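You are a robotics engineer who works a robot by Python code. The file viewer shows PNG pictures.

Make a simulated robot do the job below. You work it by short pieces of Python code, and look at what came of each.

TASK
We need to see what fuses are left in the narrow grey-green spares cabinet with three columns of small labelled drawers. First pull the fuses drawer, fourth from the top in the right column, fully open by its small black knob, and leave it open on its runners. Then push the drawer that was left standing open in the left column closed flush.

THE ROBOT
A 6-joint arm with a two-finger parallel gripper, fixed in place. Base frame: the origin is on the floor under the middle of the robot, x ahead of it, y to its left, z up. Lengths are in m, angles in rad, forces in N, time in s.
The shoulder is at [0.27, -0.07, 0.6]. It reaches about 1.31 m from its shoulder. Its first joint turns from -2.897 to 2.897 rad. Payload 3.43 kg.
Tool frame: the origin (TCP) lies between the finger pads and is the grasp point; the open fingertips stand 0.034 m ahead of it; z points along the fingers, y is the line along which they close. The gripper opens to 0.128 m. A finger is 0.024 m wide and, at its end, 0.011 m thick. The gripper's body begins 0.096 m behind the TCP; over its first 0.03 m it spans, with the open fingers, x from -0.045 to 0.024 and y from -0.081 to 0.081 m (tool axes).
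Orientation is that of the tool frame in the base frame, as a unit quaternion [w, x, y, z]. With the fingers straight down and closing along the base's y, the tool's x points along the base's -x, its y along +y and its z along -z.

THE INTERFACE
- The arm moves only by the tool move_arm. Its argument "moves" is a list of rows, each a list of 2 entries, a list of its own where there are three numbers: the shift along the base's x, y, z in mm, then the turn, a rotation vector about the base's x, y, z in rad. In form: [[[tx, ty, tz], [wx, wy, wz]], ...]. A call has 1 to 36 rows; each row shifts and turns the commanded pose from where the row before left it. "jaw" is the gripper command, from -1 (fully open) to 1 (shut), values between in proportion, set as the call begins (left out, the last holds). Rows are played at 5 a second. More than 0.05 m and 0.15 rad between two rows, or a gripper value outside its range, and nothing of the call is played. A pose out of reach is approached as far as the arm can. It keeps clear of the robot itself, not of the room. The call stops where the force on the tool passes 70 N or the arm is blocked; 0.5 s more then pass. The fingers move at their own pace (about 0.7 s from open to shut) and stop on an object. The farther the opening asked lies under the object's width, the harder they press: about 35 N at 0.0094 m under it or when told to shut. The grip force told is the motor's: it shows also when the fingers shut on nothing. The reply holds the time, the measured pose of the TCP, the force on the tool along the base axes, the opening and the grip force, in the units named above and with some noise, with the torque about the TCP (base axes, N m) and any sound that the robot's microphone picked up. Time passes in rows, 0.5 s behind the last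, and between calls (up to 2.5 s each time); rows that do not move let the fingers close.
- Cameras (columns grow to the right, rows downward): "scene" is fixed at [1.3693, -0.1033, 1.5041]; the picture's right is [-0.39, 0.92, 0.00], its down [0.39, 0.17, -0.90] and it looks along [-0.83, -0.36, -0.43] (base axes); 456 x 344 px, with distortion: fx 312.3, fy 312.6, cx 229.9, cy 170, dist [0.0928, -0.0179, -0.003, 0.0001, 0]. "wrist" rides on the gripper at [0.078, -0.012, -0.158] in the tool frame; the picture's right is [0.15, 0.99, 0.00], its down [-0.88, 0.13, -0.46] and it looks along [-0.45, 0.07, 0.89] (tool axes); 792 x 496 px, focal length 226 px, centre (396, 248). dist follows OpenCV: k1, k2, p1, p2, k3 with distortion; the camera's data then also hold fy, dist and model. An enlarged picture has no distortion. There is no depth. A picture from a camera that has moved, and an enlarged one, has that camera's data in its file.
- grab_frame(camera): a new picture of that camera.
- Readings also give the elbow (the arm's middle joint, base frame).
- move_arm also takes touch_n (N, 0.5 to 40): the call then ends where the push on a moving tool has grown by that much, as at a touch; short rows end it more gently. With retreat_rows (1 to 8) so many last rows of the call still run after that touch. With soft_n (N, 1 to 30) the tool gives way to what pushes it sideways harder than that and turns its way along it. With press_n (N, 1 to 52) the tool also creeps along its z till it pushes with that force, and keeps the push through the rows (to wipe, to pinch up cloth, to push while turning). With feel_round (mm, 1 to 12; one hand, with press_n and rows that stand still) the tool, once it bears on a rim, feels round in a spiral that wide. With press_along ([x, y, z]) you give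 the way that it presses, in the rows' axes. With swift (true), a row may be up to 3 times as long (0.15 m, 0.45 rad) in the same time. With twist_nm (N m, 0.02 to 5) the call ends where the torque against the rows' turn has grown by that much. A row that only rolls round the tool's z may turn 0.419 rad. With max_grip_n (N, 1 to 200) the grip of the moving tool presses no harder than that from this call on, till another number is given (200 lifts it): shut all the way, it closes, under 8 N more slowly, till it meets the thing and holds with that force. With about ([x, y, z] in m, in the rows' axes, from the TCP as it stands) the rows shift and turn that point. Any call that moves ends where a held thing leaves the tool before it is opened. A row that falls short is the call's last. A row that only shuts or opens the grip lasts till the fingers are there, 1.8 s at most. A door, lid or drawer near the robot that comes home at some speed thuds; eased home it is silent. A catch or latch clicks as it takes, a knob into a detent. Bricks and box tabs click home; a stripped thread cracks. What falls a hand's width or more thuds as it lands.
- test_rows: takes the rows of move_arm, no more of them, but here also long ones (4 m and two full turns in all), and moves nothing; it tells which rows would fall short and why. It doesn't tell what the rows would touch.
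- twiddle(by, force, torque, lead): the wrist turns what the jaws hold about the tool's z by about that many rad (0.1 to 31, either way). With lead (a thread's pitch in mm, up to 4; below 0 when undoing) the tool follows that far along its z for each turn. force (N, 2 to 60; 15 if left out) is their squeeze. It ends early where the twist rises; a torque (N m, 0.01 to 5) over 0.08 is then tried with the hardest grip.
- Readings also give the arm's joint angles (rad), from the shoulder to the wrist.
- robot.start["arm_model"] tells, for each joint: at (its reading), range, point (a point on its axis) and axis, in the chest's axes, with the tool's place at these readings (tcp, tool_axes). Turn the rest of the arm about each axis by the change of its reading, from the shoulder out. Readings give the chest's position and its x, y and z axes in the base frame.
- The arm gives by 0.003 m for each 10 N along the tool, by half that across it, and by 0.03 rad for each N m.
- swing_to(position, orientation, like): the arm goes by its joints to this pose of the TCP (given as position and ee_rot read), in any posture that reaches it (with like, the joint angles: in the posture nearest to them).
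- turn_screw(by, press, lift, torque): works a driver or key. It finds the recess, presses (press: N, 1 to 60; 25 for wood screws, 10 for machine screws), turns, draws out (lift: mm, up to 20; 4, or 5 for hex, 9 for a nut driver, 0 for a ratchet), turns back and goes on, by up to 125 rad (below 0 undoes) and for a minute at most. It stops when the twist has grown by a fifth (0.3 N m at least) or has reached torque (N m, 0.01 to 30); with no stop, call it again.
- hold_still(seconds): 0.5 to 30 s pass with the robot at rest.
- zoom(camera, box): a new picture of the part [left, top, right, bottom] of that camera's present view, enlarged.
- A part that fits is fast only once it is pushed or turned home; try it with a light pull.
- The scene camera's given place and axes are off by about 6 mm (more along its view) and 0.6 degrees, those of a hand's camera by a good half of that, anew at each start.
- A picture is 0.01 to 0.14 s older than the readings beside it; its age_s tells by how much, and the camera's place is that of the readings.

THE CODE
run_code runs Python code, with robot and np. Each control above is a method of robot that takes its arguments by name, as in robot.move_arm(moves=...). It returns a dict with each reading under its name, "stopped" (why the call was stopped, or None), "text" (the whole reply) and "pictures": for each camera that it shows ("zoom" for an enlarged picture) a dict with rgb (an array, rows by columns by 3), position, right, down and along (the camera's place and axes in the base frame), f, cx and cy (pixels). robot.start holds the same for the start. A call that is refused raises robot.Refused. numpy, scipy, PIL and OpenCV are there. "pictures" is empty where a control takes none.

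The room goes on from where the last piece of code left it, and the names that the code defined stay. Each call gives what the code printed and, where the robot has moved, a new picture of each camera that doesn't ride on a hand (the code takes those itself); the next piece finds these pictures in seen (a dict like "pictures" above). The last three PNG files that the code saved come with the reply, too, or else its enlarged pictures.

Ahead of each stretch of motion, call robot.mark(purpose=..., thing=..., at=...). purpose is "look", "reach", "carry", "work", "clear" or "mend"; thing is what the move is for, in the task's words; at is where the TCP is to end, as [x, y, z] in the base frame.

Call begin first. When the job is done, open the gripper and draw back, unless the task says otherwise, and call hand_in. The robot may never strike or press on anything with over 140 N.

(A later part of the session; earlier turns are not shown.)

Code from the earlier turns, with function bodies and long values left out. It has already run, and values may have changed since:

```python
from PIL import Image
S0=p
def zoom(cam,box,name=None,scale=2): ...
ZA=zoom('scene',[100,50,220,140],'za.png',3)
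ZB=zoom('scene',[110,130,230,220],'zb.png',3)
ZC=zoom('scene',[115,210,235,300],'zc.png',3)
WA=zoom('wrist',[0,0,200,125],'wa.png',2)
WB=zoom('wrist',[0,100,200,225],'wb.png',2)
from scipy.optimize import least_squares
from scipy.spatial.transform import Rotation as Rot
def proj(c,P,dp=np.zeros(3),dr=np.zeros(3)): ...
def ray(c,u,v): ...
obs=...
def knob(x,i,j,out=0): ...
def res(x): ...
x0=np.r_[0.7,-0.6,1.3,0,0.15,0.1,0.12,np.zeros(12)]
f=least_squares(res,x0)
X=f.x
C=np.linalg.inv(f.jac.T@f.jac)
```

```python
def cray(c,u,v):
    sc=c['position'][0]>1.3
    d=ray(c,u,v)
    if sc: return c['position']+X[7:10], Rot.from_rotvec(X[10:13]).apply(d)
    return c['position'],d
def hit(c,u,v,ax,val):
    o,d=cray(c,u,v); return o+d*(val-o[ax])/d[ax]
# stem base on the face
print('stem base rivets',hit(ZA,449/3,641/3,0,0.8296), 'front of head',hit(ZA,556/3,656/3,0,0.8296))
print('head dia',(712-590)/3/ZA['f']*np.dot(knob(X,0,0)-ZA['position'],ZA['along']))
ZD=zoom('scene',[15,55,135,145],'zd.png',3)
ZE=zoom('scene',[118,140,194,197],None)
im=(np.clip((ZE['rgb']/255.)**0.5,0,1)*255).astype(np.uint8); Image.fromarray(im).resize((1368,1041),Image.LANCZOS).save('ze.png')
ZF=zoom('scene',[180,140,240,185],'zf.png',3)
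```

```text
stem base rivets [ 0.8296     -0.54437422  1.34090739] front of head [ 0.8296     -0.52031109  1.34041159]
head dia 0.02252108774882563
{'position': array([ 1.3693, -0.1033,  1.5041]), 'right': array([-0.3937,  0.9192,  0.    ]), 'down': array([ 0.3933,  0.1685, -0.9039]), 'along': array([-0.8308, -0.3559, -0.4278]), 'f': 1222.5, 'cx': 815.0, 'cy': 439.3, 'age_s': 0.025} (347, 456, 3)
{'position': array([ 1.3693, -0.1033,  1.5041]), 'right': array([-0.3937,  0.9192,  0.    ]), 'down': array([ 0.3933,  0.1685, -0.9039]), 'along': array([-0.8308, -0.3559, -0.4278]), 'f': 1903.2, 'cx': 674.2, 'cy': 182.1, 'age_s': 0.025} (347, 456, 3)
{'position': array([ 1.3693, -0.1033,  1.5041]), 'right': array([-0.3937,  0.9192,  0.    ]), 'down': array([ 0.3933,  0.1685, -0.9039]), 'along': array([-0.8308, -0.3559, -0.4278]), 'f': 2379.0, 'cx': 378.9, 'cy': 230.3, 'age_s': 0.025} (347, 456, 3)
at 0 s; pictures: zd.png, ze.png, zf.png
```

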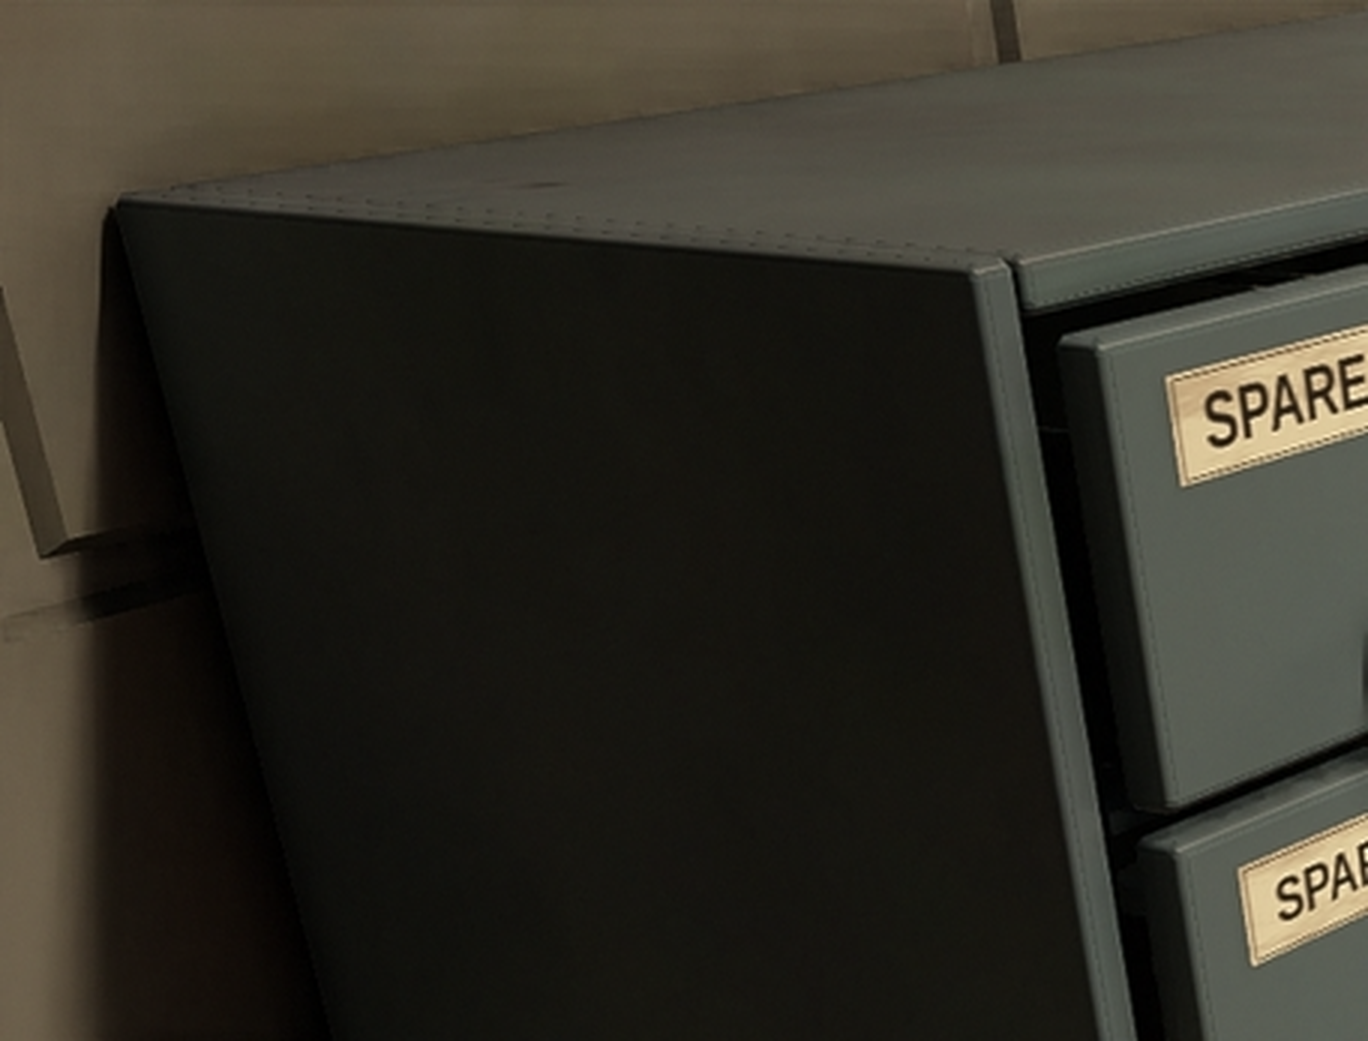

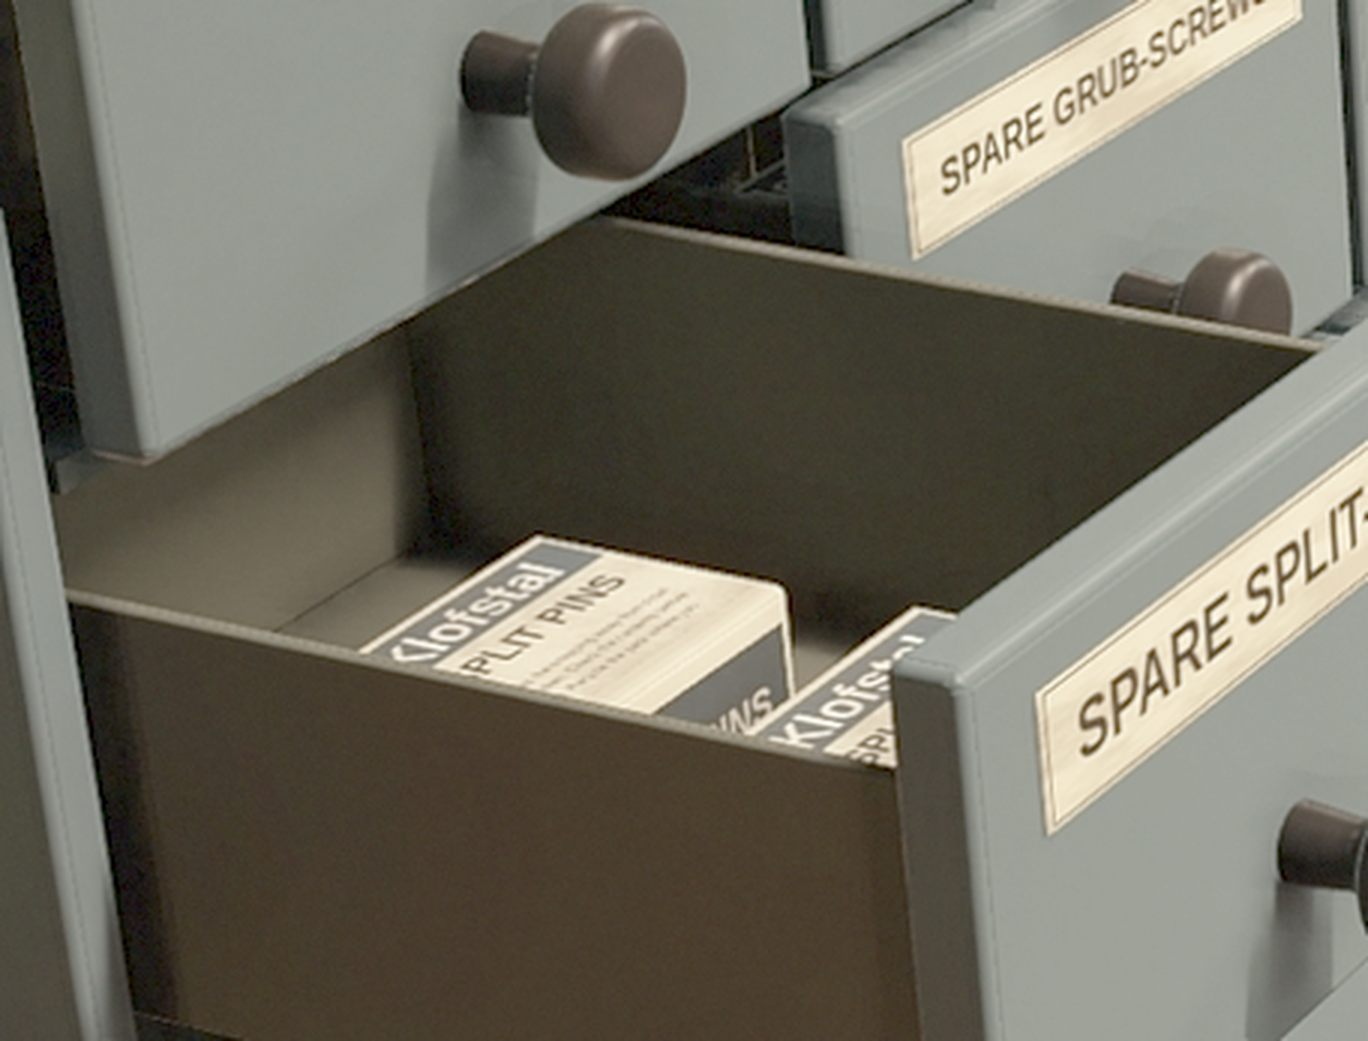

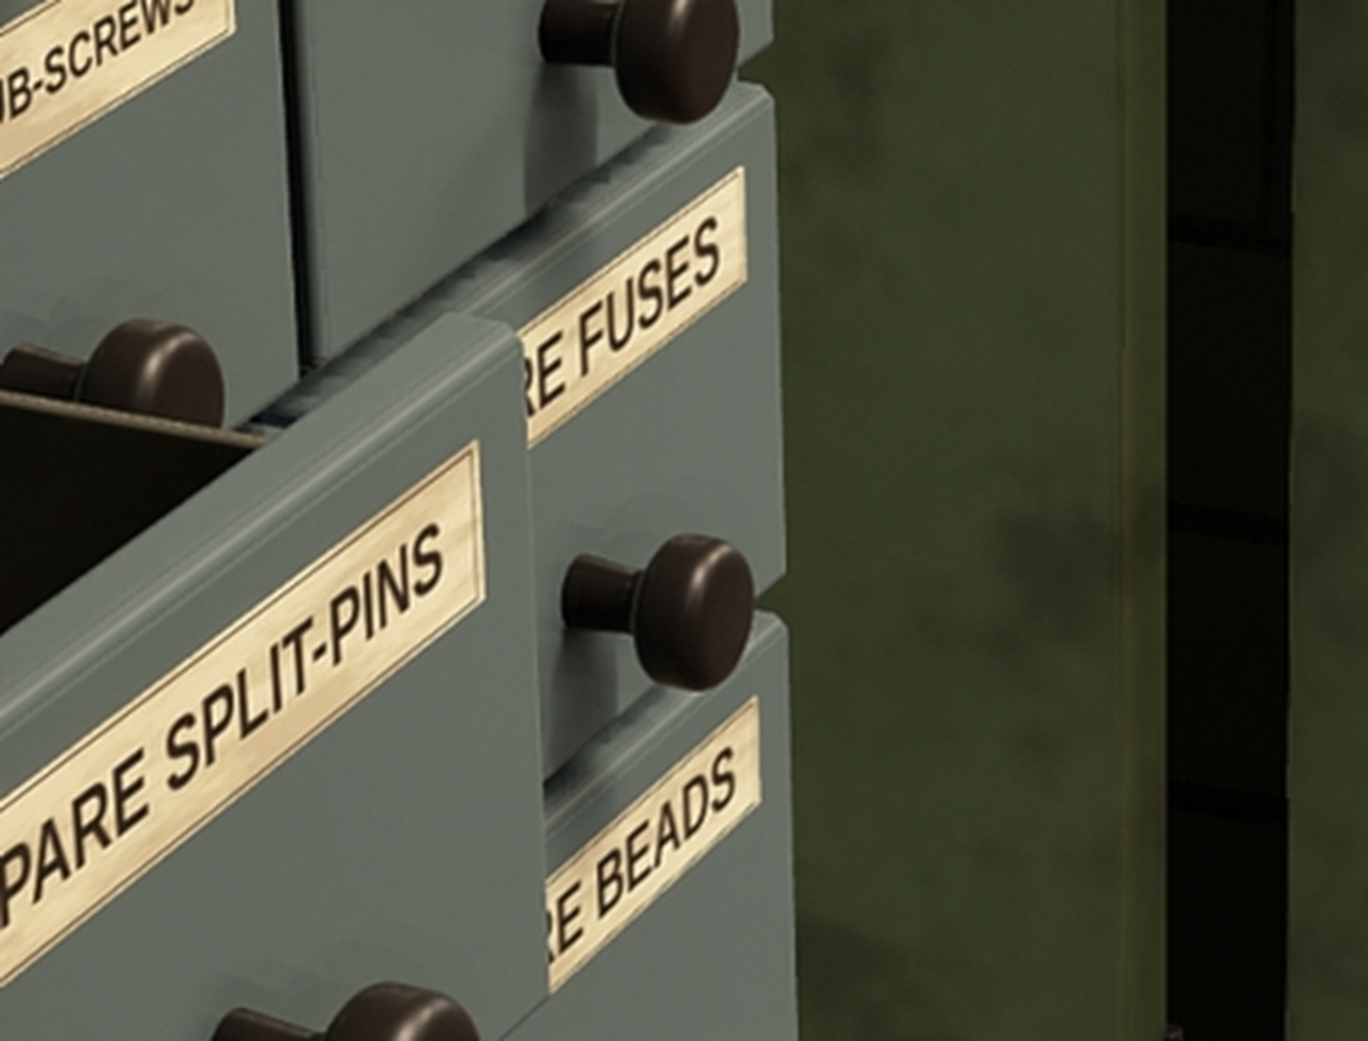

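```python
pf=hit(ZD,972/3,272/3,1,-0.556); print('top front-left',pf,'back',hit(ZD,120/3,203/3,0,pf[0]))
print('drawer back corner',hit(ZE,425/3,500/3,0,0.8296-0.06),hit(ZE,425/3,500/3,0,0.8296-0.055))
print('near wall top',hit(ZE,895/3,770/3,1,-0.444),'far wall top',hit(ZE,1310/3,350/3,0,0.77))
am=robot.start['arm_model']; CH=np.array(robot.start['chest position']); CA=np.array(robot.start['chest axes'])
def fk(q):
    R=np.eye(3); t=np.zeros(3); pts=[]
    for k in range(7):
        a=np.array(am['axis'][k]); p=np.array(am['point'][k])
        pts.append(R@p+t)
        if np.linalg.norm(a)<0.5: continue
        Rk=Rot.from_rotvec(a/np.linalg.norm(a)*(q[k]-am['at'][k])).as_matrix()
        t=t+R@(p-Rk@p); R=R@Rk
    tcp=R@np.array(am['tcp'])+t; T=R@np.array(am['tool_axes']).T
    B=CA.T
    return CH+B@tcp, B@T, [CH+B@p for p in pts]
def ik(P,Rm,q0):
    idx=[0,1,3,4,5,6]
    def r(z):
        q=np.zeros(7); q[idx]=z; p,T,_=fk(q)
        return np.r_[p-P,0.3*Rot.from_matrix(Rm@T.T).as_rotvec()]
    f=least_squares(r,np.array(q0)[idx]); q=np.zeros(7); q[idx]=f.x; return q,np.abs(f.fun).max()
q0=np.array(am['at']); print(fk(q0)[:2])
R0=np.diag([-1.,1,-1]); P0=np.array(robot.start['position'])
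RA=np.array([[0,0,1],[-1,0,0],[0,-1,0]],float).T
RB=np.array([[-1,0,0],[0,0,-1],[0,-1,0]],float).T
for Rg in (RA,RB):
    rv=Rot.from_matrix(Rg@R0.T).as_rotvec(); print('rv',rv,np.linalg.norm(rv))
    q=q0.copy(); P1=np.array([0.548,-0.42,1.085])
    for s in np.linspace(0,1,9):
        q,e=ik(P0+(P1-P0)*s,Rot.from_rotvec(rv*s).as_matrix()@R0,q); pts=fk(q)[2]
        print(round(s,2),q.round(2),round(e,4),'elbow',pts[3].round(2),'wrist',pts[5].round(2))
    for P in ([0.548,-0.505,1.085],[0.548,-0.35,1.085],[0.548,-0.28,1.085],[0.7,-0.28,1.13],[0.83,-0.35,1.17],[0.83,-0.49,1.17]):
        q,e=ik(np.array(P),Rg,q); pts=fk(q)[2]
        print(P,q.round(2),round(e,4),'elbow',pts[3].round(2),'wrist',pts[5].round(2))
```

```text
top front-left [ 0.90978293 -0.556       1.4067349 ] back [ 0.90978293 -0.75231245  1.40632371]
drawer back corner [ 0.7696     -0.61239989  1.15886669] [ 0.7746     -0.60815559  1.16174551]
near wall top [ 0.89601272 -0.444       1.20932636] far wall top [ 0.77       -0.46256435  1.20781109]
(array([ 0.8189304 , -0.1224652 ,  0.92872728]), array([[-1.00000352e+00,  9.85600000e-05,  6.00000000e-04],
       [ 1.01760000e-04,  1.00000072e+00, -1.00000000e-04],
       [-5.99920000e-04, -1.00160000e-04, -1.00000424e+00]]))
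rv [-1.20919958  1.20919958  1.20919958] 2.0943951023931953
0.0 [ 0.1   0.03  0.    1.62  0.    1.49 -0.1 ] 0.0 elbow [ 0.33 -0.08  1.17] wrist [ 0.82 -0.12  1.18]
0.12 [ 0.09  0.03  0.    1.59 -0.17  1.65 -0.25] 0.0 elbow [ 0.33 -0.08  1.17] wrist [ 0.82 -0.12  1.19]
0.25 [ 0.08  0.02  0.    1.6  -0.37  1.75 -0.41] 0.0 elbow [ 0.33 -0.07  1.17] wrist [ 0.81 -0.11  1.19]
0.38 [ 0.07 -0.01  0.    1.65 -0.57  1.8  -0.59] 0.0 elbow [ 0.31 -0.07  1.17] wrist [ 0.8  -0.11  1.19]
0.5 [ 0.07 -0.06  0.    1.73 -0.78  1.8  -0.77] 0.0 elbow [ 0.28 -0.07  1.17] wrist [ 0.77 -0.1   1.17]
0.62 [ 0.08 -0.13  0.    1.84 -1.    1.75 -0.94] 0.0 elbow [ 0.24 -0.07  1.17] wrist [ 0.73 -0.11  1.15]
0.75 [ 0.12 -0.22  0.    1.96 -1.21  1.65 -1.1 ] 0.0 elbow [ 0.19 -0.06  1.17] wrist [ 0.68 -0.12  1.13]
0.88 [ 0.19 -0.31  0.    2.08 -1.42  1.49 -1.24] 0.0 elbow [ 0.14 -0.04  1.16] wrist [ 0.62 -0.14  1.11]
1.0 [ 0.34 -0.42  0.    2.2  -1.64  1.24 -1.35] 0.0 elbow [ 0.09 -0.01  1.14] wrist [ 0.55 -0.17  1.08]
[0.548, -0.505, 1.085] [ 0.59 -0.35  0.    2.15 -1.72  1.   -1.29] 0.0 elbow [0.14 0.01 1.15] wrist [ 0.55 -0.25  1.08]
[0.548, -0.35, 1.085] [ 0.1  -0.45  0.    2.21 -1.59  1.47 -1.38] 0.0 elbow [ 0.06 -0.05  1.13] wrist [ 0.55 -0.1   1.08]
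[0.548, -0.28, 1.085] [-0.15 -0.45  0.    2.21 -1.54  1.71 -1.37] 0.0 elbow [ 0.07 -0.1   1.14] wrist [ 0.55 -0.03  1.08]
[0.7, -0.28, 1.13] [-0.09 -0.18  0.    1.92 -1.55  1.66 -1.39] 0.0 elbow [ 0.21 -0.08  1.17] wrist [ 0.7  -0.03  1.13]
[0.83, -0.35, 1.17] [ 0.05  0.04  0.    1.62 -1.58  1.52 -1.48] 0.0 elbow [ 0.34 -0.07  1.17] wrist [ 0.83 -0.1   1.17]
[0.83, -0.49, 1.17] [ 0.29  0.09  0.    1.57 -1.6   1.28 -1.48] 0.0 elbow [ 0.36 -0.1   1.17] wrist [ 0.83 -0.24  1.17]
rv [-1.57079633 -0.         -0.        ] 1.5707963267948963
0.0 [ 0.1   0.03  0.    1.62  0.    1.49 -0.1 ] 0.0 elbow [ 0.33 -0.08  1.17] wrist [ 0.82 -0.12  1.18]
0.12 [ 0.08 -0.03  0.    1.65 -0.2   1.5  -0.07] 0.0 elbow [ 0.3  -0.07  1.17] wrist [ 0.79 -0.11  1.19]
0.25 [ 0.07 -0.09  0.    1.7  -0.39  1.51 -0.04] 0.0 elbow [ 0.26 -0.07  1.17] wrist [ 0.75 -0.1   1.2 ]
0.38 [ 0.06 -0.15  0.    1.77 -0.59  1.5  -0.02] 0.0 elbow [ 0.23 -0.07  1.17] wrist [ 0.72 -0.1   1.19]
0.5 [ 0.06 -0.21  0.    1.84 -0.79  1.48  0.  ] 0.0 elbow [ 0.2  -0.07  1.17] wrist [ 0.68 -0.09  1.18]
0.62 [ 0.08 -0.27  0.    1.93 -0.99  1.46  0.03] 0.0 elbow [ 0.16 -0.06  1.16] wrist [ 0.65 -0.1   1.16]
0.75 [ 0.13 -0.33  0.    2.02 -1.19  1.41  0.07] 0.0 elbow [ 0.13 -0.05  1.16] wrist [ 0.62 -0.11  1.14]
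0.88 [ 0.21 -0.38  0.    2.11 -1.41  1.33  0.12] 0.0 elbow [ 0.1  -0.03  1.15] wrist [ 0.58 -0.14  1.11]
1.0 [ 0.34 -0.42  0.    2.2  -1.64  1.24  0.22] 0.0 elbow [ 0.09 -0.01  1.14] wrist [ 0.55 -0.17  1.08]
[0.548, -0.505, 1.085] [ 0.59 -0.35  0.    2.15 -1.72  1.    0.28] 0.0 elbow [0.14 0.01 1.15] wrist [ 0.55 -0.25  1.08]
[0.548, -0.35, 1.085] [ 0.1  -0.45  0.    2.21 -1.59  1.47  0.2 ] 0.0 elbow [ 0.06 -0.05  1.13] wrist [ 0.55 -0.1   1.08]
[0.548, -0.28, 1.085] [-0.15 -0.45  0.    2.21 -1.54  1.71  0.2 ] 0.0 elbow [ 0.07 -0.1   1.14] wrist [ 0.55 -0.03  1.08]
[0.7, -0.28, 1.13] [-0.09 -0.18  0.    1.92 -1.55  1.66  0.18] 0.0 elbow [ 0.21 -0.08  1.17] wrist [ 0.7  -0.03  1.13]
[0.83, -0.35, 1.17] [ 0.05  0.05  0.    1.62 -1.58  1.52  0.09] 0.0 elbow [ 0.34 -0.07  1.17] wrist [ 0.83 -0.1   1.17]
[0.83, -0.49, 1.17] [ 0.29  0.09  0.    1.57 -1.6   1.28  0.09] 0.0 elbow [ 0.36 -0.1   1.17] wrist [ 0.83 -0.24  1.17]
at 0 s; pictures: none, as the robot has not moved
```

```python
print('pole base',hit(S0,405,303,2,0.36),hit(S0,405,303,2,0.42))
def quatR(q): return Rot.from_quat([q[1],q[2],q[3],q[0]]).as_matrix()
def rows_from(Ps,Rs):
    rows=[]
    for k in range(1,len(Ps)):
        rows.append([((Ps[k]-Ps[k-1])*1000).tolist(),Rot.from_matrix(Rs[k]@Rs[k-1].T).as_rotvec().tolist()])
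    return rows
def ease(n,a=0.25):
    t=(np.arange(n)+0.5)/n; v=np.minimum(1,np.minimum(t,1-t)/a); v=np.sin(v*np.pi/2)
    return np.r_[0,np.cumsum(v)/v.sum()]
def bez(C,s):
    C=[np.array(c,float) for c in C]
    while len(C)>1: C=[C[i]*(1-s)+C[i+1]*s for i in range(len(C)-1)]
    return C[0]
def show(r): print(r['text'])
P1=np.array([0.548,-0.44,1.085])
S=ease(20); rv=Rot.from_matrix(RA@R0.T).as_rotvec()
Ps=[bez([P0,[0.56,-0.27,1.075],P1],s) for s in S]; Rs=[Rot.from_rotvec(rv*s).as_matrix()@R0 for s in S]
rows=rows_from(Ps,Rs)
print(max(np.linalg.norm(r[0]) for r in rows),max(np.linalg.norm(r[1]) for r in rows))
q=q0.copy()
for P,Rm in list(zip(Ps,Rs))[::2]:
    q,e=ik(P,Rm,q); print(P.round(3),q.round(2),fk(q)[2][3].round(2))
t=robot.test_rows(moves=rows); print(t['text'])
```

```text
pole base [0.11882883 0.22061008 0.36      ] [0.18440382 0.20362078 0.42      ]
35.3855644640674 0.12776581235847476
[ 0.819 -0.123  0.927] [ 0.1   0.03  0.    1.62  0.    1.49 -0.1 ] [ 0.33 -0.08  1.17]
[ 0.8   -0.134  0.937] [ 0.1   0.02  0.    1.61 -0.05  1.55 -0.14] [ 0.32 -0.08  1.17]
[ 0.754 -0.163  0.964] [ 0.1  -0.02  0.    1.61 -0.19  1.68 -0.27] [ 0.3  -0.07  1.17]
[ 0.703 -0.2    0.994] [ 0.09 -0.06  0.    1.63 -0.38  1.79 -0.45] [ 0.28 -0.07  1.17]
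[ 0.659 -0.238  1.019] [ 0.08 -0.11  0.    1.68 -0.59  1.84 -0.64] [ 0.25 -0.07  1.17]
[ 0.622 -0.276  1.04 ] [ 0.09 -0.17  0.    1.76 -0.8   1.83 -0.84] [ 0.22 -0.07  1.17]
[ 0.592 -0.315  1.058] [ 0.11 -0.23  0.    1.86 -1.01  1.77 -1.02] [ 0.18 -0.06  1.17]
[ 0.57  -0.354  1.071] [ 0.16 -0.29  0.    1.97 -1.21  1.64 -1.17] [ 0.15 -0.05  1.16]
[ 0.556 -0.395  1.08 ] [ 0.24 -0.35  0.    2.08 -1.41  1.45 -1.29] [ 0.12 -0.03  1.15]
[ 0.549 -0.427  1.084] [ 0.35 -0.39  0.    2.16 -1.59  1.26 -1.34] [ 0.1  -0.01  1.15]
[ 0.548 -0.44   1.085] [ 0.41 -0.4   0.    2.19 -1.66  1.17 -1.34] [0.1  0.   1.14]
every row is in reach
at 0 s; pictures: scene
```

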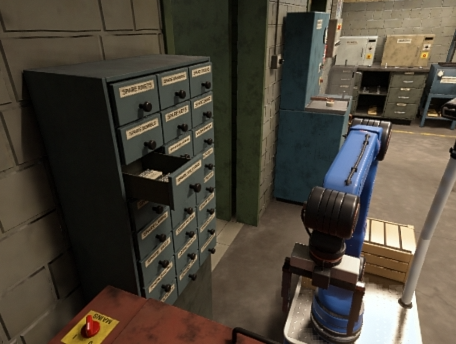

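```python
robot.mark(purpose='reach',thing='small black knob of the fuses drawer',at=P1.tolist())
r=robot.move_arm(moves=rows,jaw=0.22); show(r)
W1=robot.grab_frame(camera='wrist')['pictures']['wrist']; Image.fromarray(W1['rgb']).resize((1584,992),Image.LANCZOS).save('w1.png')
print({k:v for k,v in W1.items() if k!='rgb'})
print('pred',proj(W1,knob(X,2,3)))
```

```text
time_s: 5.2
position: [0.5479, -0.4388, 1.0871]
ee_rot: [-0.499, -0.499, 0.502, -0.5]
wrist_force: [0.2, -0.9, 0.3]
ft_torque: [0.01, 0.01, 0.01]
width: 0.05
gripper_force: 0.1
joint angles: [0.4, -0.407, 0.0, 2.18, -1.653, 1.18, -1.349]
elbow: [0.1004, -0.0003, 1.1463]
joints allow a turn about the tool's z of: [4.363, -1.571]
chest position: [0.271, -0.0003, 0.5983]
chest axes: [[1.0, 0.0, -0.0011], [0.0, 1.0, 0.0008], [0.0011, -0.0008, 1.0]]
{'position': array([ 0.5599, -0.2811,  1.1646]), 'right': array([-0.9896,  0.    ,  0.1443]), 'down': array([-0.1283,  0.4585, -0.8794]), 'along': array([-0.0662, -0.8888, -0.4536]), 'f': 226.3, 'cx': 396.0, 'cy': 248.0, 'age_s': 0.03}
pred [396.09754257 212.65826343]
at 5 s; pictures: scene, w1.png
```

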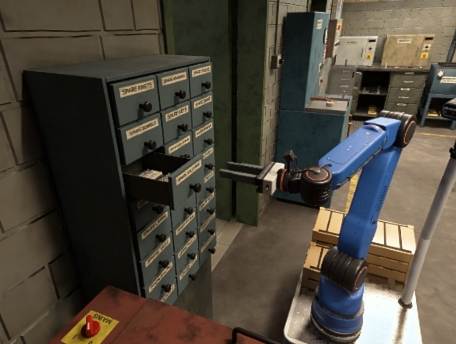

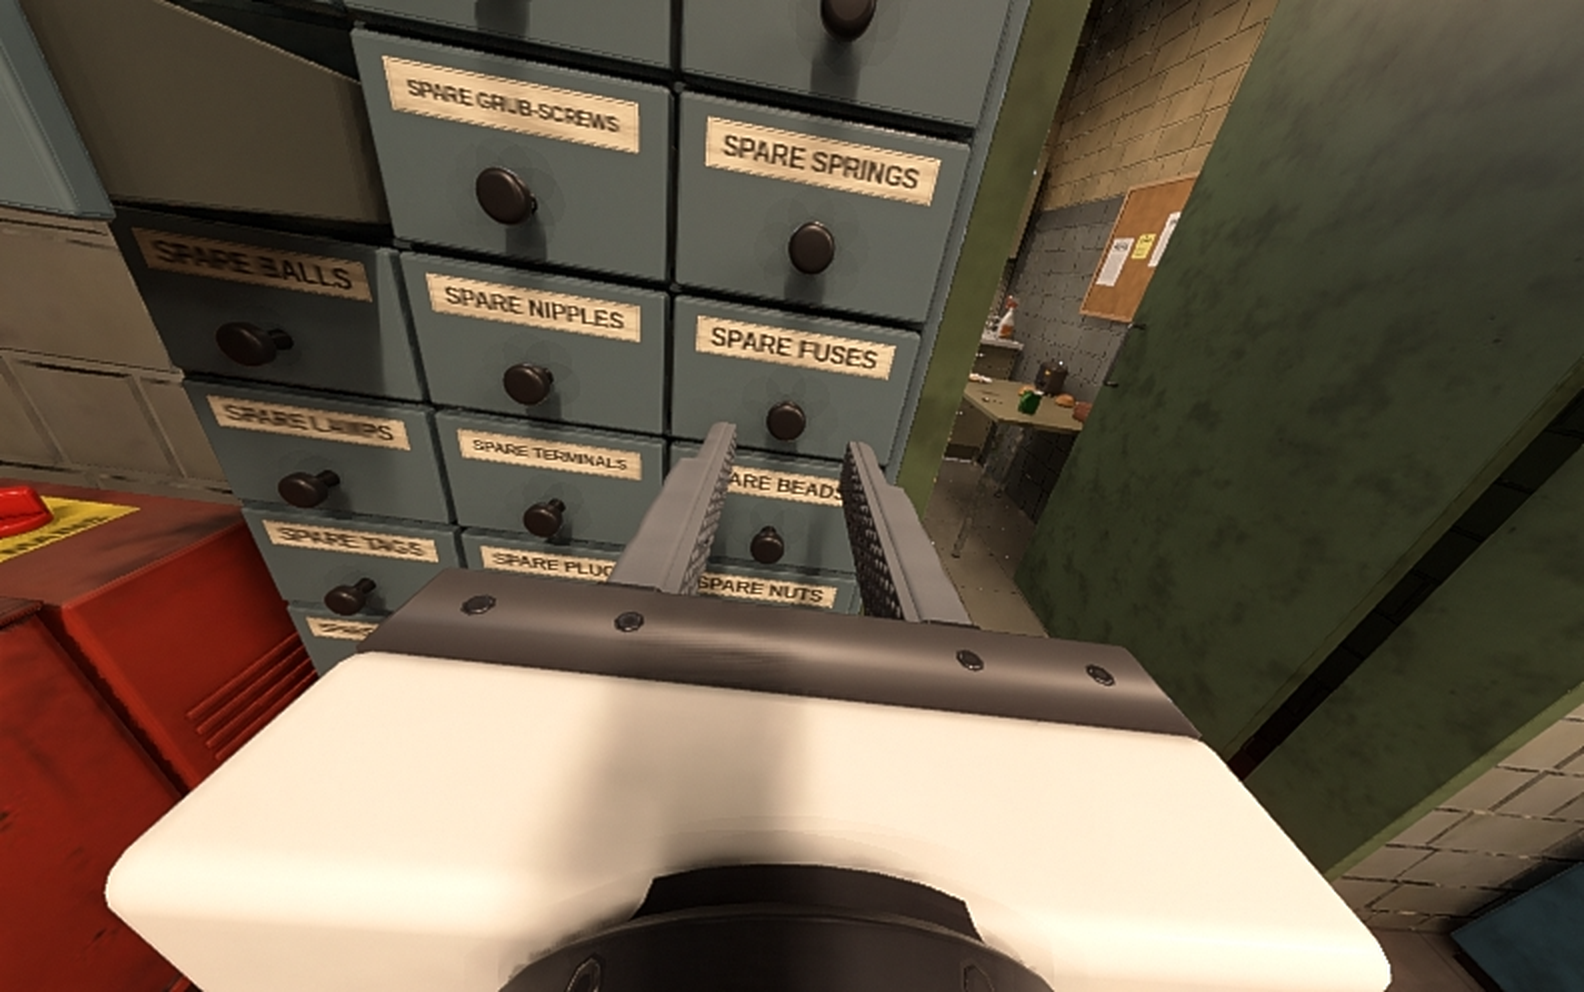

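```python
WD=zoom('wrist',[330,170,462,253],'wd.png',2)
ZG=zoom('scene',[200,140,290,208],'zg.png',3)
```

```text
{'position': array([ 0.5599, -0.2811,  1.1646]), 'right': array([-0.9896,  0.    ,  0.1443]), 'down': array([-0.1283,  0.4585, -0.8794]), 'along': array([-0.0662, -0.8888, -0.4536]), 'f': 1352.3, 'cx': 396.0, 'cy': 466.1, 'age_s': 0.03} (496, 792, 3)
{'position': array([ 1.3693, -0.1033,  1.5041]), 'right': array([-0.3937,  0.9192,  0.    ]), 'down': array([ 0.3933,  0.1685, -0.9039]), 'along': array([-0.8308, -0.3559, -0.4278]), 'f': 1587.4, 'cx': 151.6, 'cy': 152.8, 'age_s': 0.017} (347, 456, 3)
at 5 s; pictures: wd.png, zg.png
```

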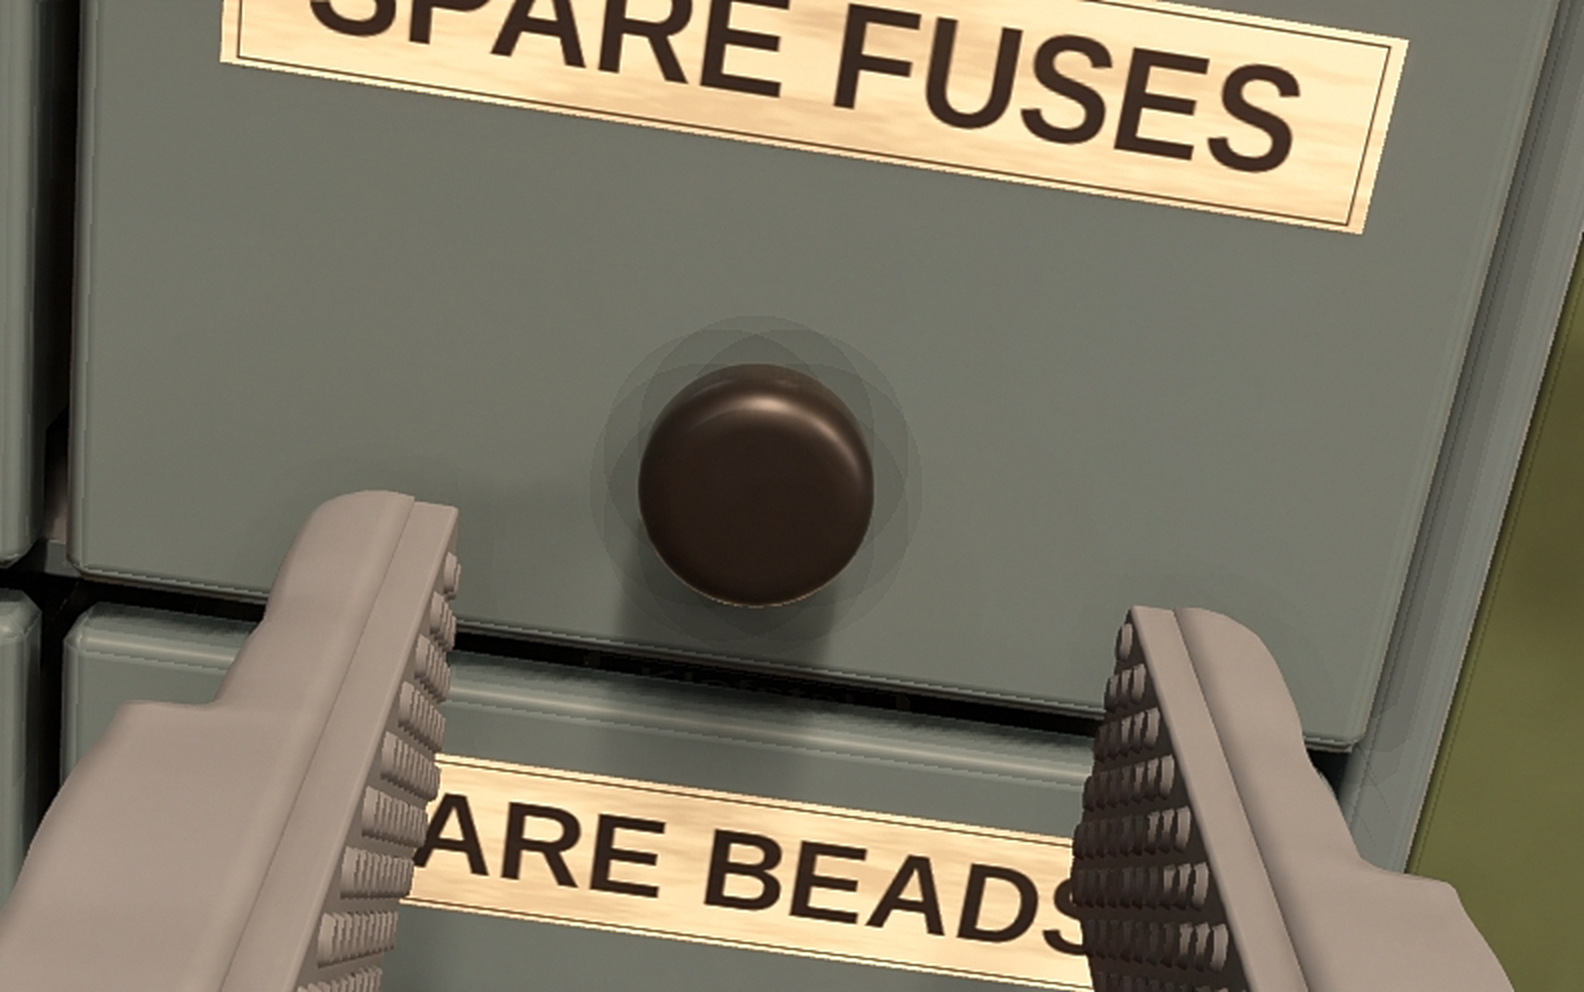

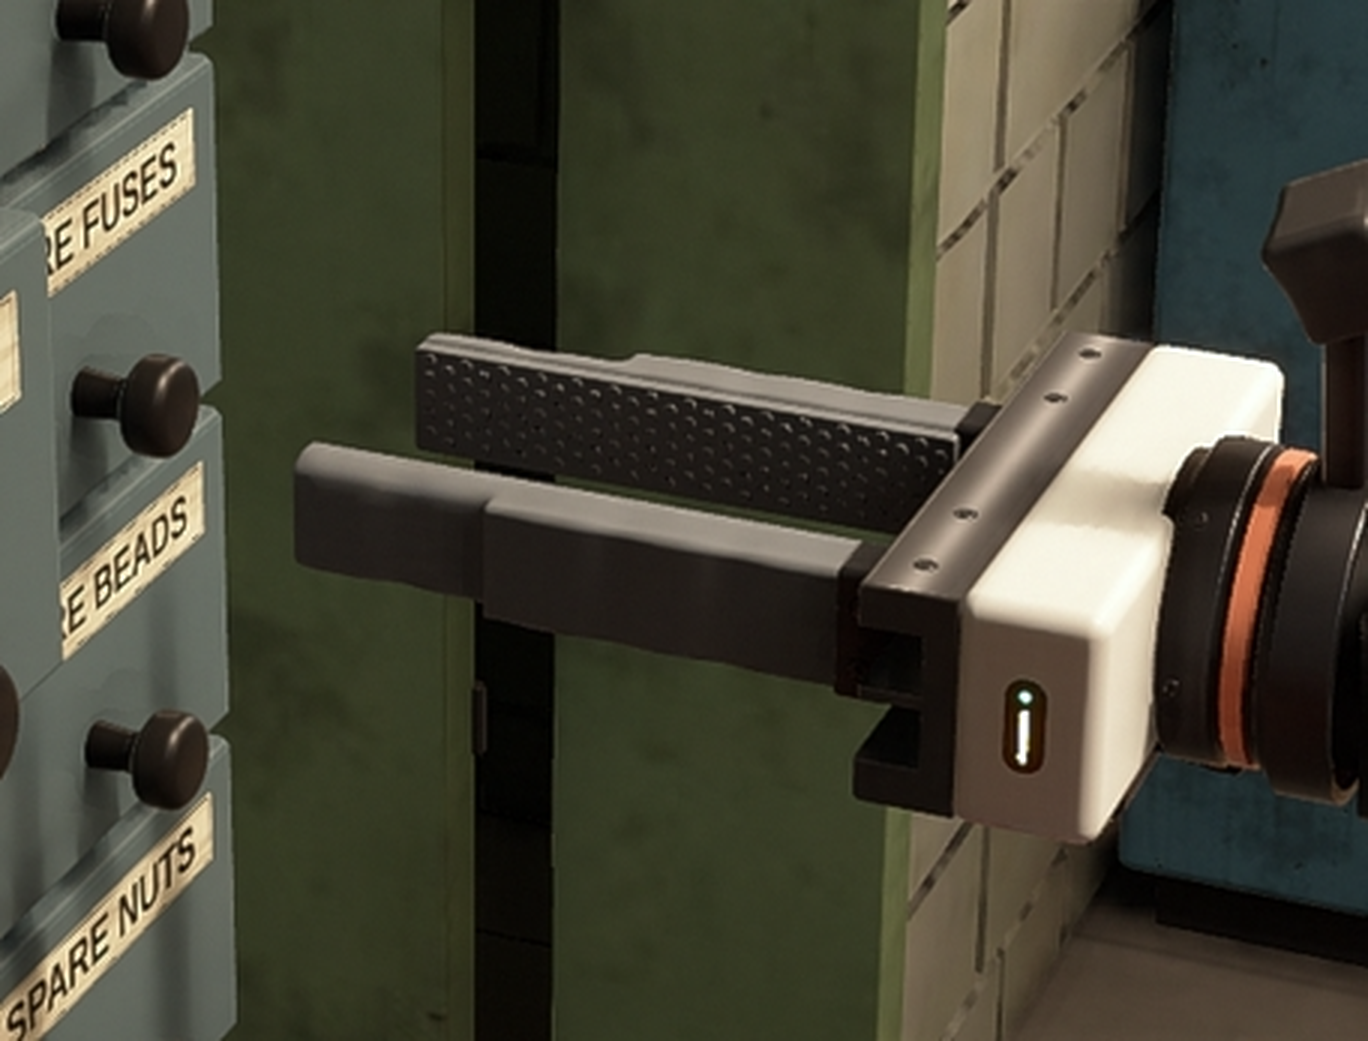

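```python
Pm=np.array(r['position']); Rm1=quatR(r['ee_rot'])
obs2=obs+[(WD,2,2,3,756,485),(ZG,3,2,3,158,405),(ZG,3,2,4,169,760),(W1,2,2,2,811.5,247.5),(W1,2,1,2,504,195),(W1,2,1,3,526,384),(W1,2,0,3,243,344),(W1,2,0,4,301,490),(W1,2,1,4,543,519),(W1,2,2,4,767,546),(W1,2,0,5,345,599)]
def camerr(c,x):
    if c['position'][0]>1.3: return x[7:10],x[10:13]
    M=np.array([c['right'],c['down'],c['along']]).T
    return M@x[13:16],M@x[16:19]
def res2(x):
    r=[]
    for c,s,i,j,u,v in obs2:
        sg=0.7 if c['position'][0]>1.3 else (0.7 if c is W1 else 3)
        r+=list((proj(c,knob(x,i,j),*camerr(c,x))-np.array([u,v])/s)/sg)
    r+=list((proj(ZB,knob(x,0,2,x[6]),x[7:10],x[10:13])-np.array([991,666])/3)/0.7)
    hw=x[19]
    tip=lambda a,b: Pm+Rm1@np.array([a,b,0.034])
    r+=list((proj(WD,tip(0.012,-hw),*camerr(WD,x))-np.array([458,507])/2)/3)
    r+=list((proj(WD,tip(0.012,hw),*camerr(WD,x))-np.array([1131,607])/2)/3)
    r+=list((proj(ZG,tip(0.012,hw),*camerr(ZG,x))-np.array([416,348])/3)/1.5)
    r+=list((proj(ZG,tip(-0.012,hw),*camerr(ZG,x))-np.array([417,446])/3)/1.5)
    r+=list(x[7:10]/0.005)+list(x[10:13]/0.007)+list(x[13:16]/0.003)+list(x[16:19]/0.004)+[(hw-0.0255)/0.001]
    return np.array(r)
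f=least_squares(res2,np.r_[X,0.025]); X2=f.x
print(X2.round(4)); print(f.fun.round(1))
C=np.linalg.inv(f.jac.T@f.jac); print(np.sqrt(np.diag(C)).round(4))
print('fuses',knob(X2,2,3),'open',knob(X2,0,2,X2[6]),knob(X2,0,2))
```

```text
[ 8.2980e-01 -5.1970e-01  1.3435e+00  1.3000e-03  1.3990e-01  8.5000e-02
  1.0970e-01 -4.3000e-03  4.3000e-03  1.7000e-03 -1.9000e-03  2.5000e-03
  3.7000e-03  2.0000e-03 -7.0000e-04 -3.1000e-03 -2.8000e-03  1.2000e-03
 -4.8000e-03  2.5700e-02]
[ 0.2  0.1 -0.2 -0.2 -0.  -0.1  0.1 -0.1 -0.5 -0.1  0.1  0.3 -0.1 -0.1
 -0.3  0.3  0.2 -0.3  0.4  0.1  0.1 -0.1  0.  -0.3  0.3 -0.  -0.1  0.2
 -0.3 -0.1  0.7  0.   0.3  0.  -0.1 -0.2 -0.4  0.5 -0.6  0.4 -0.4 -0.
  0.   0.4 -0.   0.8  0.1  0.1  0.2  0.  -0.  -0.7  0.4  0.5 -0.5  0.
 -0.  -0.4  0.9 -1.   0.4 -0.3 -0.5  0.6  0.   1.4 -0.3  0.5 -0.   0.1
  0.  -0.6  0.  -0.7  0.1 -0.3  0.   0.8 -0.9  0.9  0.3 -0.3  0.4  0.5
  0.7 -0.2 -1.  -0.7  0.3 -1.2  0.2]
[0.0007 0.0011 0.0008 0.0026 0.0005 0.0003 0.0007 0.0031 0.0017 0.0018
 0.0009 0.0011 0.0026 0.0006 0.0006 0.001  0.0024 0.0026 0.0013 0.0003]
fuses [ 0.55001574 -0.52009677  1.0884761 ] open [ 0.82969426 -0.41005036  1.17348424] [ 0.82983179 -0.51974594  1.17348424]
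at 5 s; pictures: none, as the robot has not moved
```

```python
def line(d,n,a=0.3):
    S=ease(n,a); return [[(np.array(d)*(S[k+1]-S[k])*1000).tolist(),[0,0,0]] for k in range(n)]
G=np.array([0.550,-0.501,1.0885])
robot.mark(purpose='reach',thing='small black knob of the fuses drawer',at=G.tolist())
r=robot.move_arm(moves=line(G-Pm,6)); show(r)
if r['stopped'] is None and np.linalg.norm(r['wrist_force'])<4:
    r=robot.move_arm(moves=[[[0,0,0],[0,0,0]]],jaw=1); show(r)
WE=zoom('wrist',[300,170,500,295],'we.png',1)
ZH=zoom('scene',[180,140,256,197],'zh.png',2)
```

```text
time_s: 6.6
position: [0.5496, -0.5015, 1.0881]
ee_rot: [-0.499, -0.499, 0.503, -0.499]
wrist_force: [-0.5, 0.1, 0.6]
ft_torque: [0.02, -0.01, -0.01]
width: 0.05
gripper_force: 0.0
joint angles: [0.572, -0.349, 0.0, 2.14, -1.707, 1.016, -1.309]
elbow: [0.1411, 0.0122, 1.1547]
joints allow a turn about the tool's z of: [4.189, -1.571]
chest position: [0.2711, -0.0003, 0.5983]
chest axes: [[1.0, 0.0001, -0.0012], [-0.0001, 1.0, 0.0009], [0.0012, -0.0009, 1.0]]
time_s: 7.7
position: [0.5501, -0.5011, 1.088]
ee_rot: [0.501, 0.501, -0.5, 0.498]
wrist_force: [2.1, -1.5, 0.2]
mean force: [1.31, -0.43, 0.22]
ft_torque: [-0.04, -0.03, 0.03]
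width: 0.0211
gripper_force: 35.0
joint angles: [0.571, -0.349, 0.0, 2.14, -1.709, 1.018, -1.316]
elbow: [0.1411, 0.0122, 1.1547]
joints allow a turn about the tool's z of: [4.189, -1.571]
chest position: [0.2712, -0.0004, 0.5983]
chest axes: [[1.0, 0.0, -0.0012], [0.0, 1.0, 0.0009], [0.0012, -0.0009, 1.0]]
{'position': array([ 0.5617, -0.3429,  1.1651]), 'right': array([-0.9885,  0.0011,  0.151 ]), 'down': array([-0.1337,  0.4581, -0.8788]), 'along': array([-0.0701, -0.8889, -0.4527]), 'f': 896.1, 'cx': 380.2, 'cy': 309.4, 'age_s': 0.047} (496, 792, 3)
{'position': array([ 1.3693, -0.1033,  1.5041]), 'right': array([-0.3937,  0.9192,  0.    ]), 'down': array([ 0.3933,  0.1685, -0.9039]), 'along': array([-0.8308, -0.3559, -0.4278]), 'f': 1877.2, 'cx': 299.0, 'cy': 182.1, 'age_s': 0.034} (347, 456, 3)
at 8 s; pictures: scene, we.png, zh.png
```

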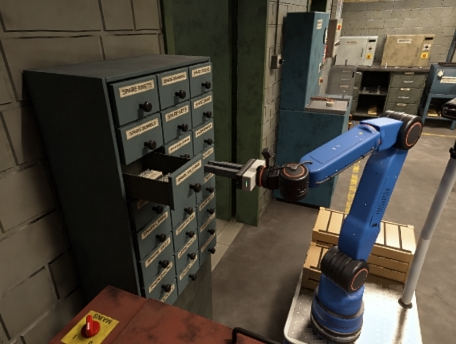

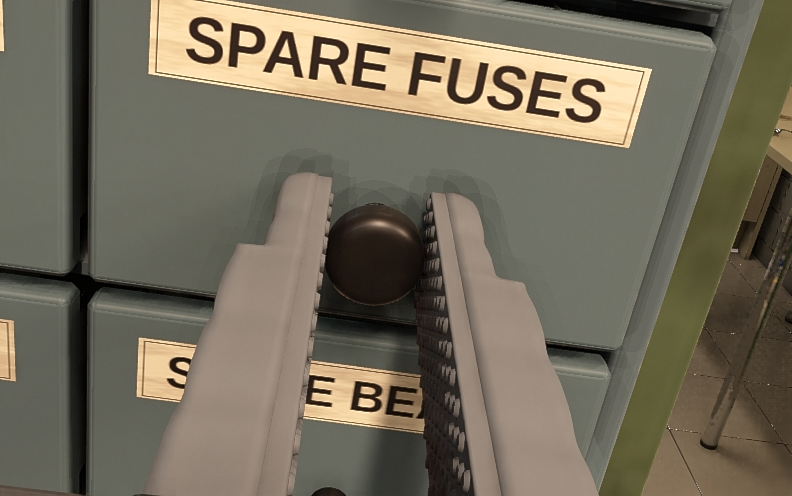

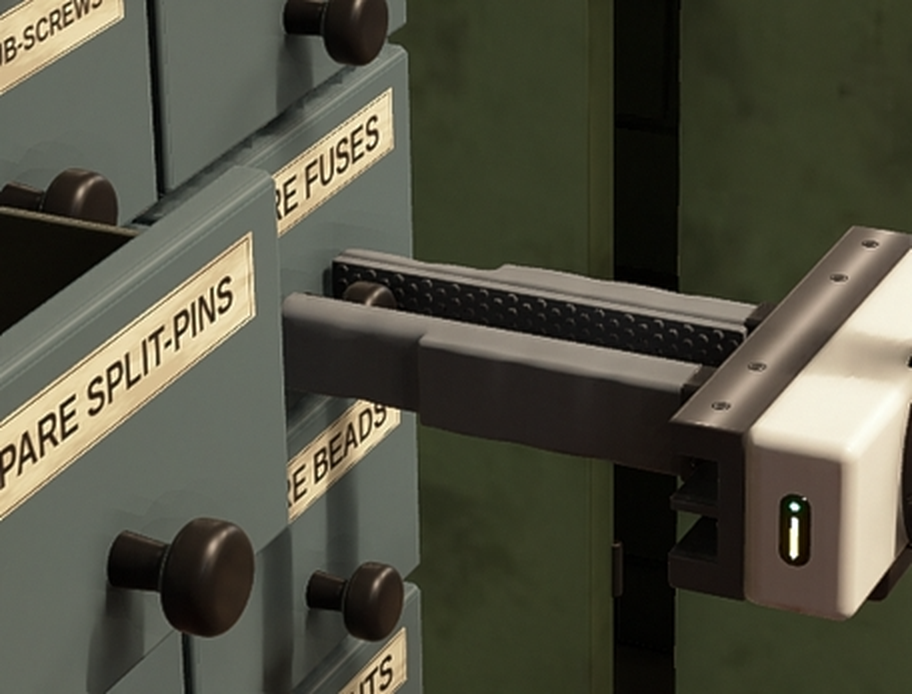

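```python
Pg=np.array(r['position'])
robot.mark(purpose='work',thing='fuses drawer',at=(Pg+[0,0.10,0]).tolist())
r=robot.move_arm(moves=line([0,0.10,0],10,0.2),touch_n=18); show(r)
W2=robot.grab_frame(camera='wrist')['pictures']['wrist']; Image.fromarray(W2['rgb']).resize((1584,992),Image.LANCZOS).save('w2.png')
ZI=zoom('scene',[170,125,290,215],'zi.png',3)
```

```text
time_s: 12.1
position: [0.5494, -0.4021, 1.0882]
ee_rot: [0.502, 0.501, -0.499, 0.498]
wrist_force: [2.9, -1.4, -0.3]
ft_torque: [0.12, 0.02, -0.24]
width: 0.0213
gripper_force: 35.4
joint angles: [0.278, -0.428, 0.0, 2.192, -1.625, 1.302, -1.374]
elbow: [0.0816, -0.0145, 1.141]
joints allow a turn about the tool's z of: [4.363, -1.571]
chest position: [0.2711, -0.0003, 0.5983]
chest axes: [[1.0, 0.0, -0.0012], [0.0, 1.0, 0.0009], [0.0012, -0.0009, 1.0]]
{'position': array([ 1.3693, -0.1033,  1.5041]), 'right': array([-0.3937,  0.9192,  0.    ]), 'down': array([ 0.3933,  0.1685, -0.9039]), 'along': array([-0.8308, -0.3559, -0.4278]), 'f': 1191.1, 'cx': 227.6, 'cy': 173.1, 'age_s': 0.039} (347, 456, 3)
at 12 s; pictures: scene, w2.png, zi.png
```

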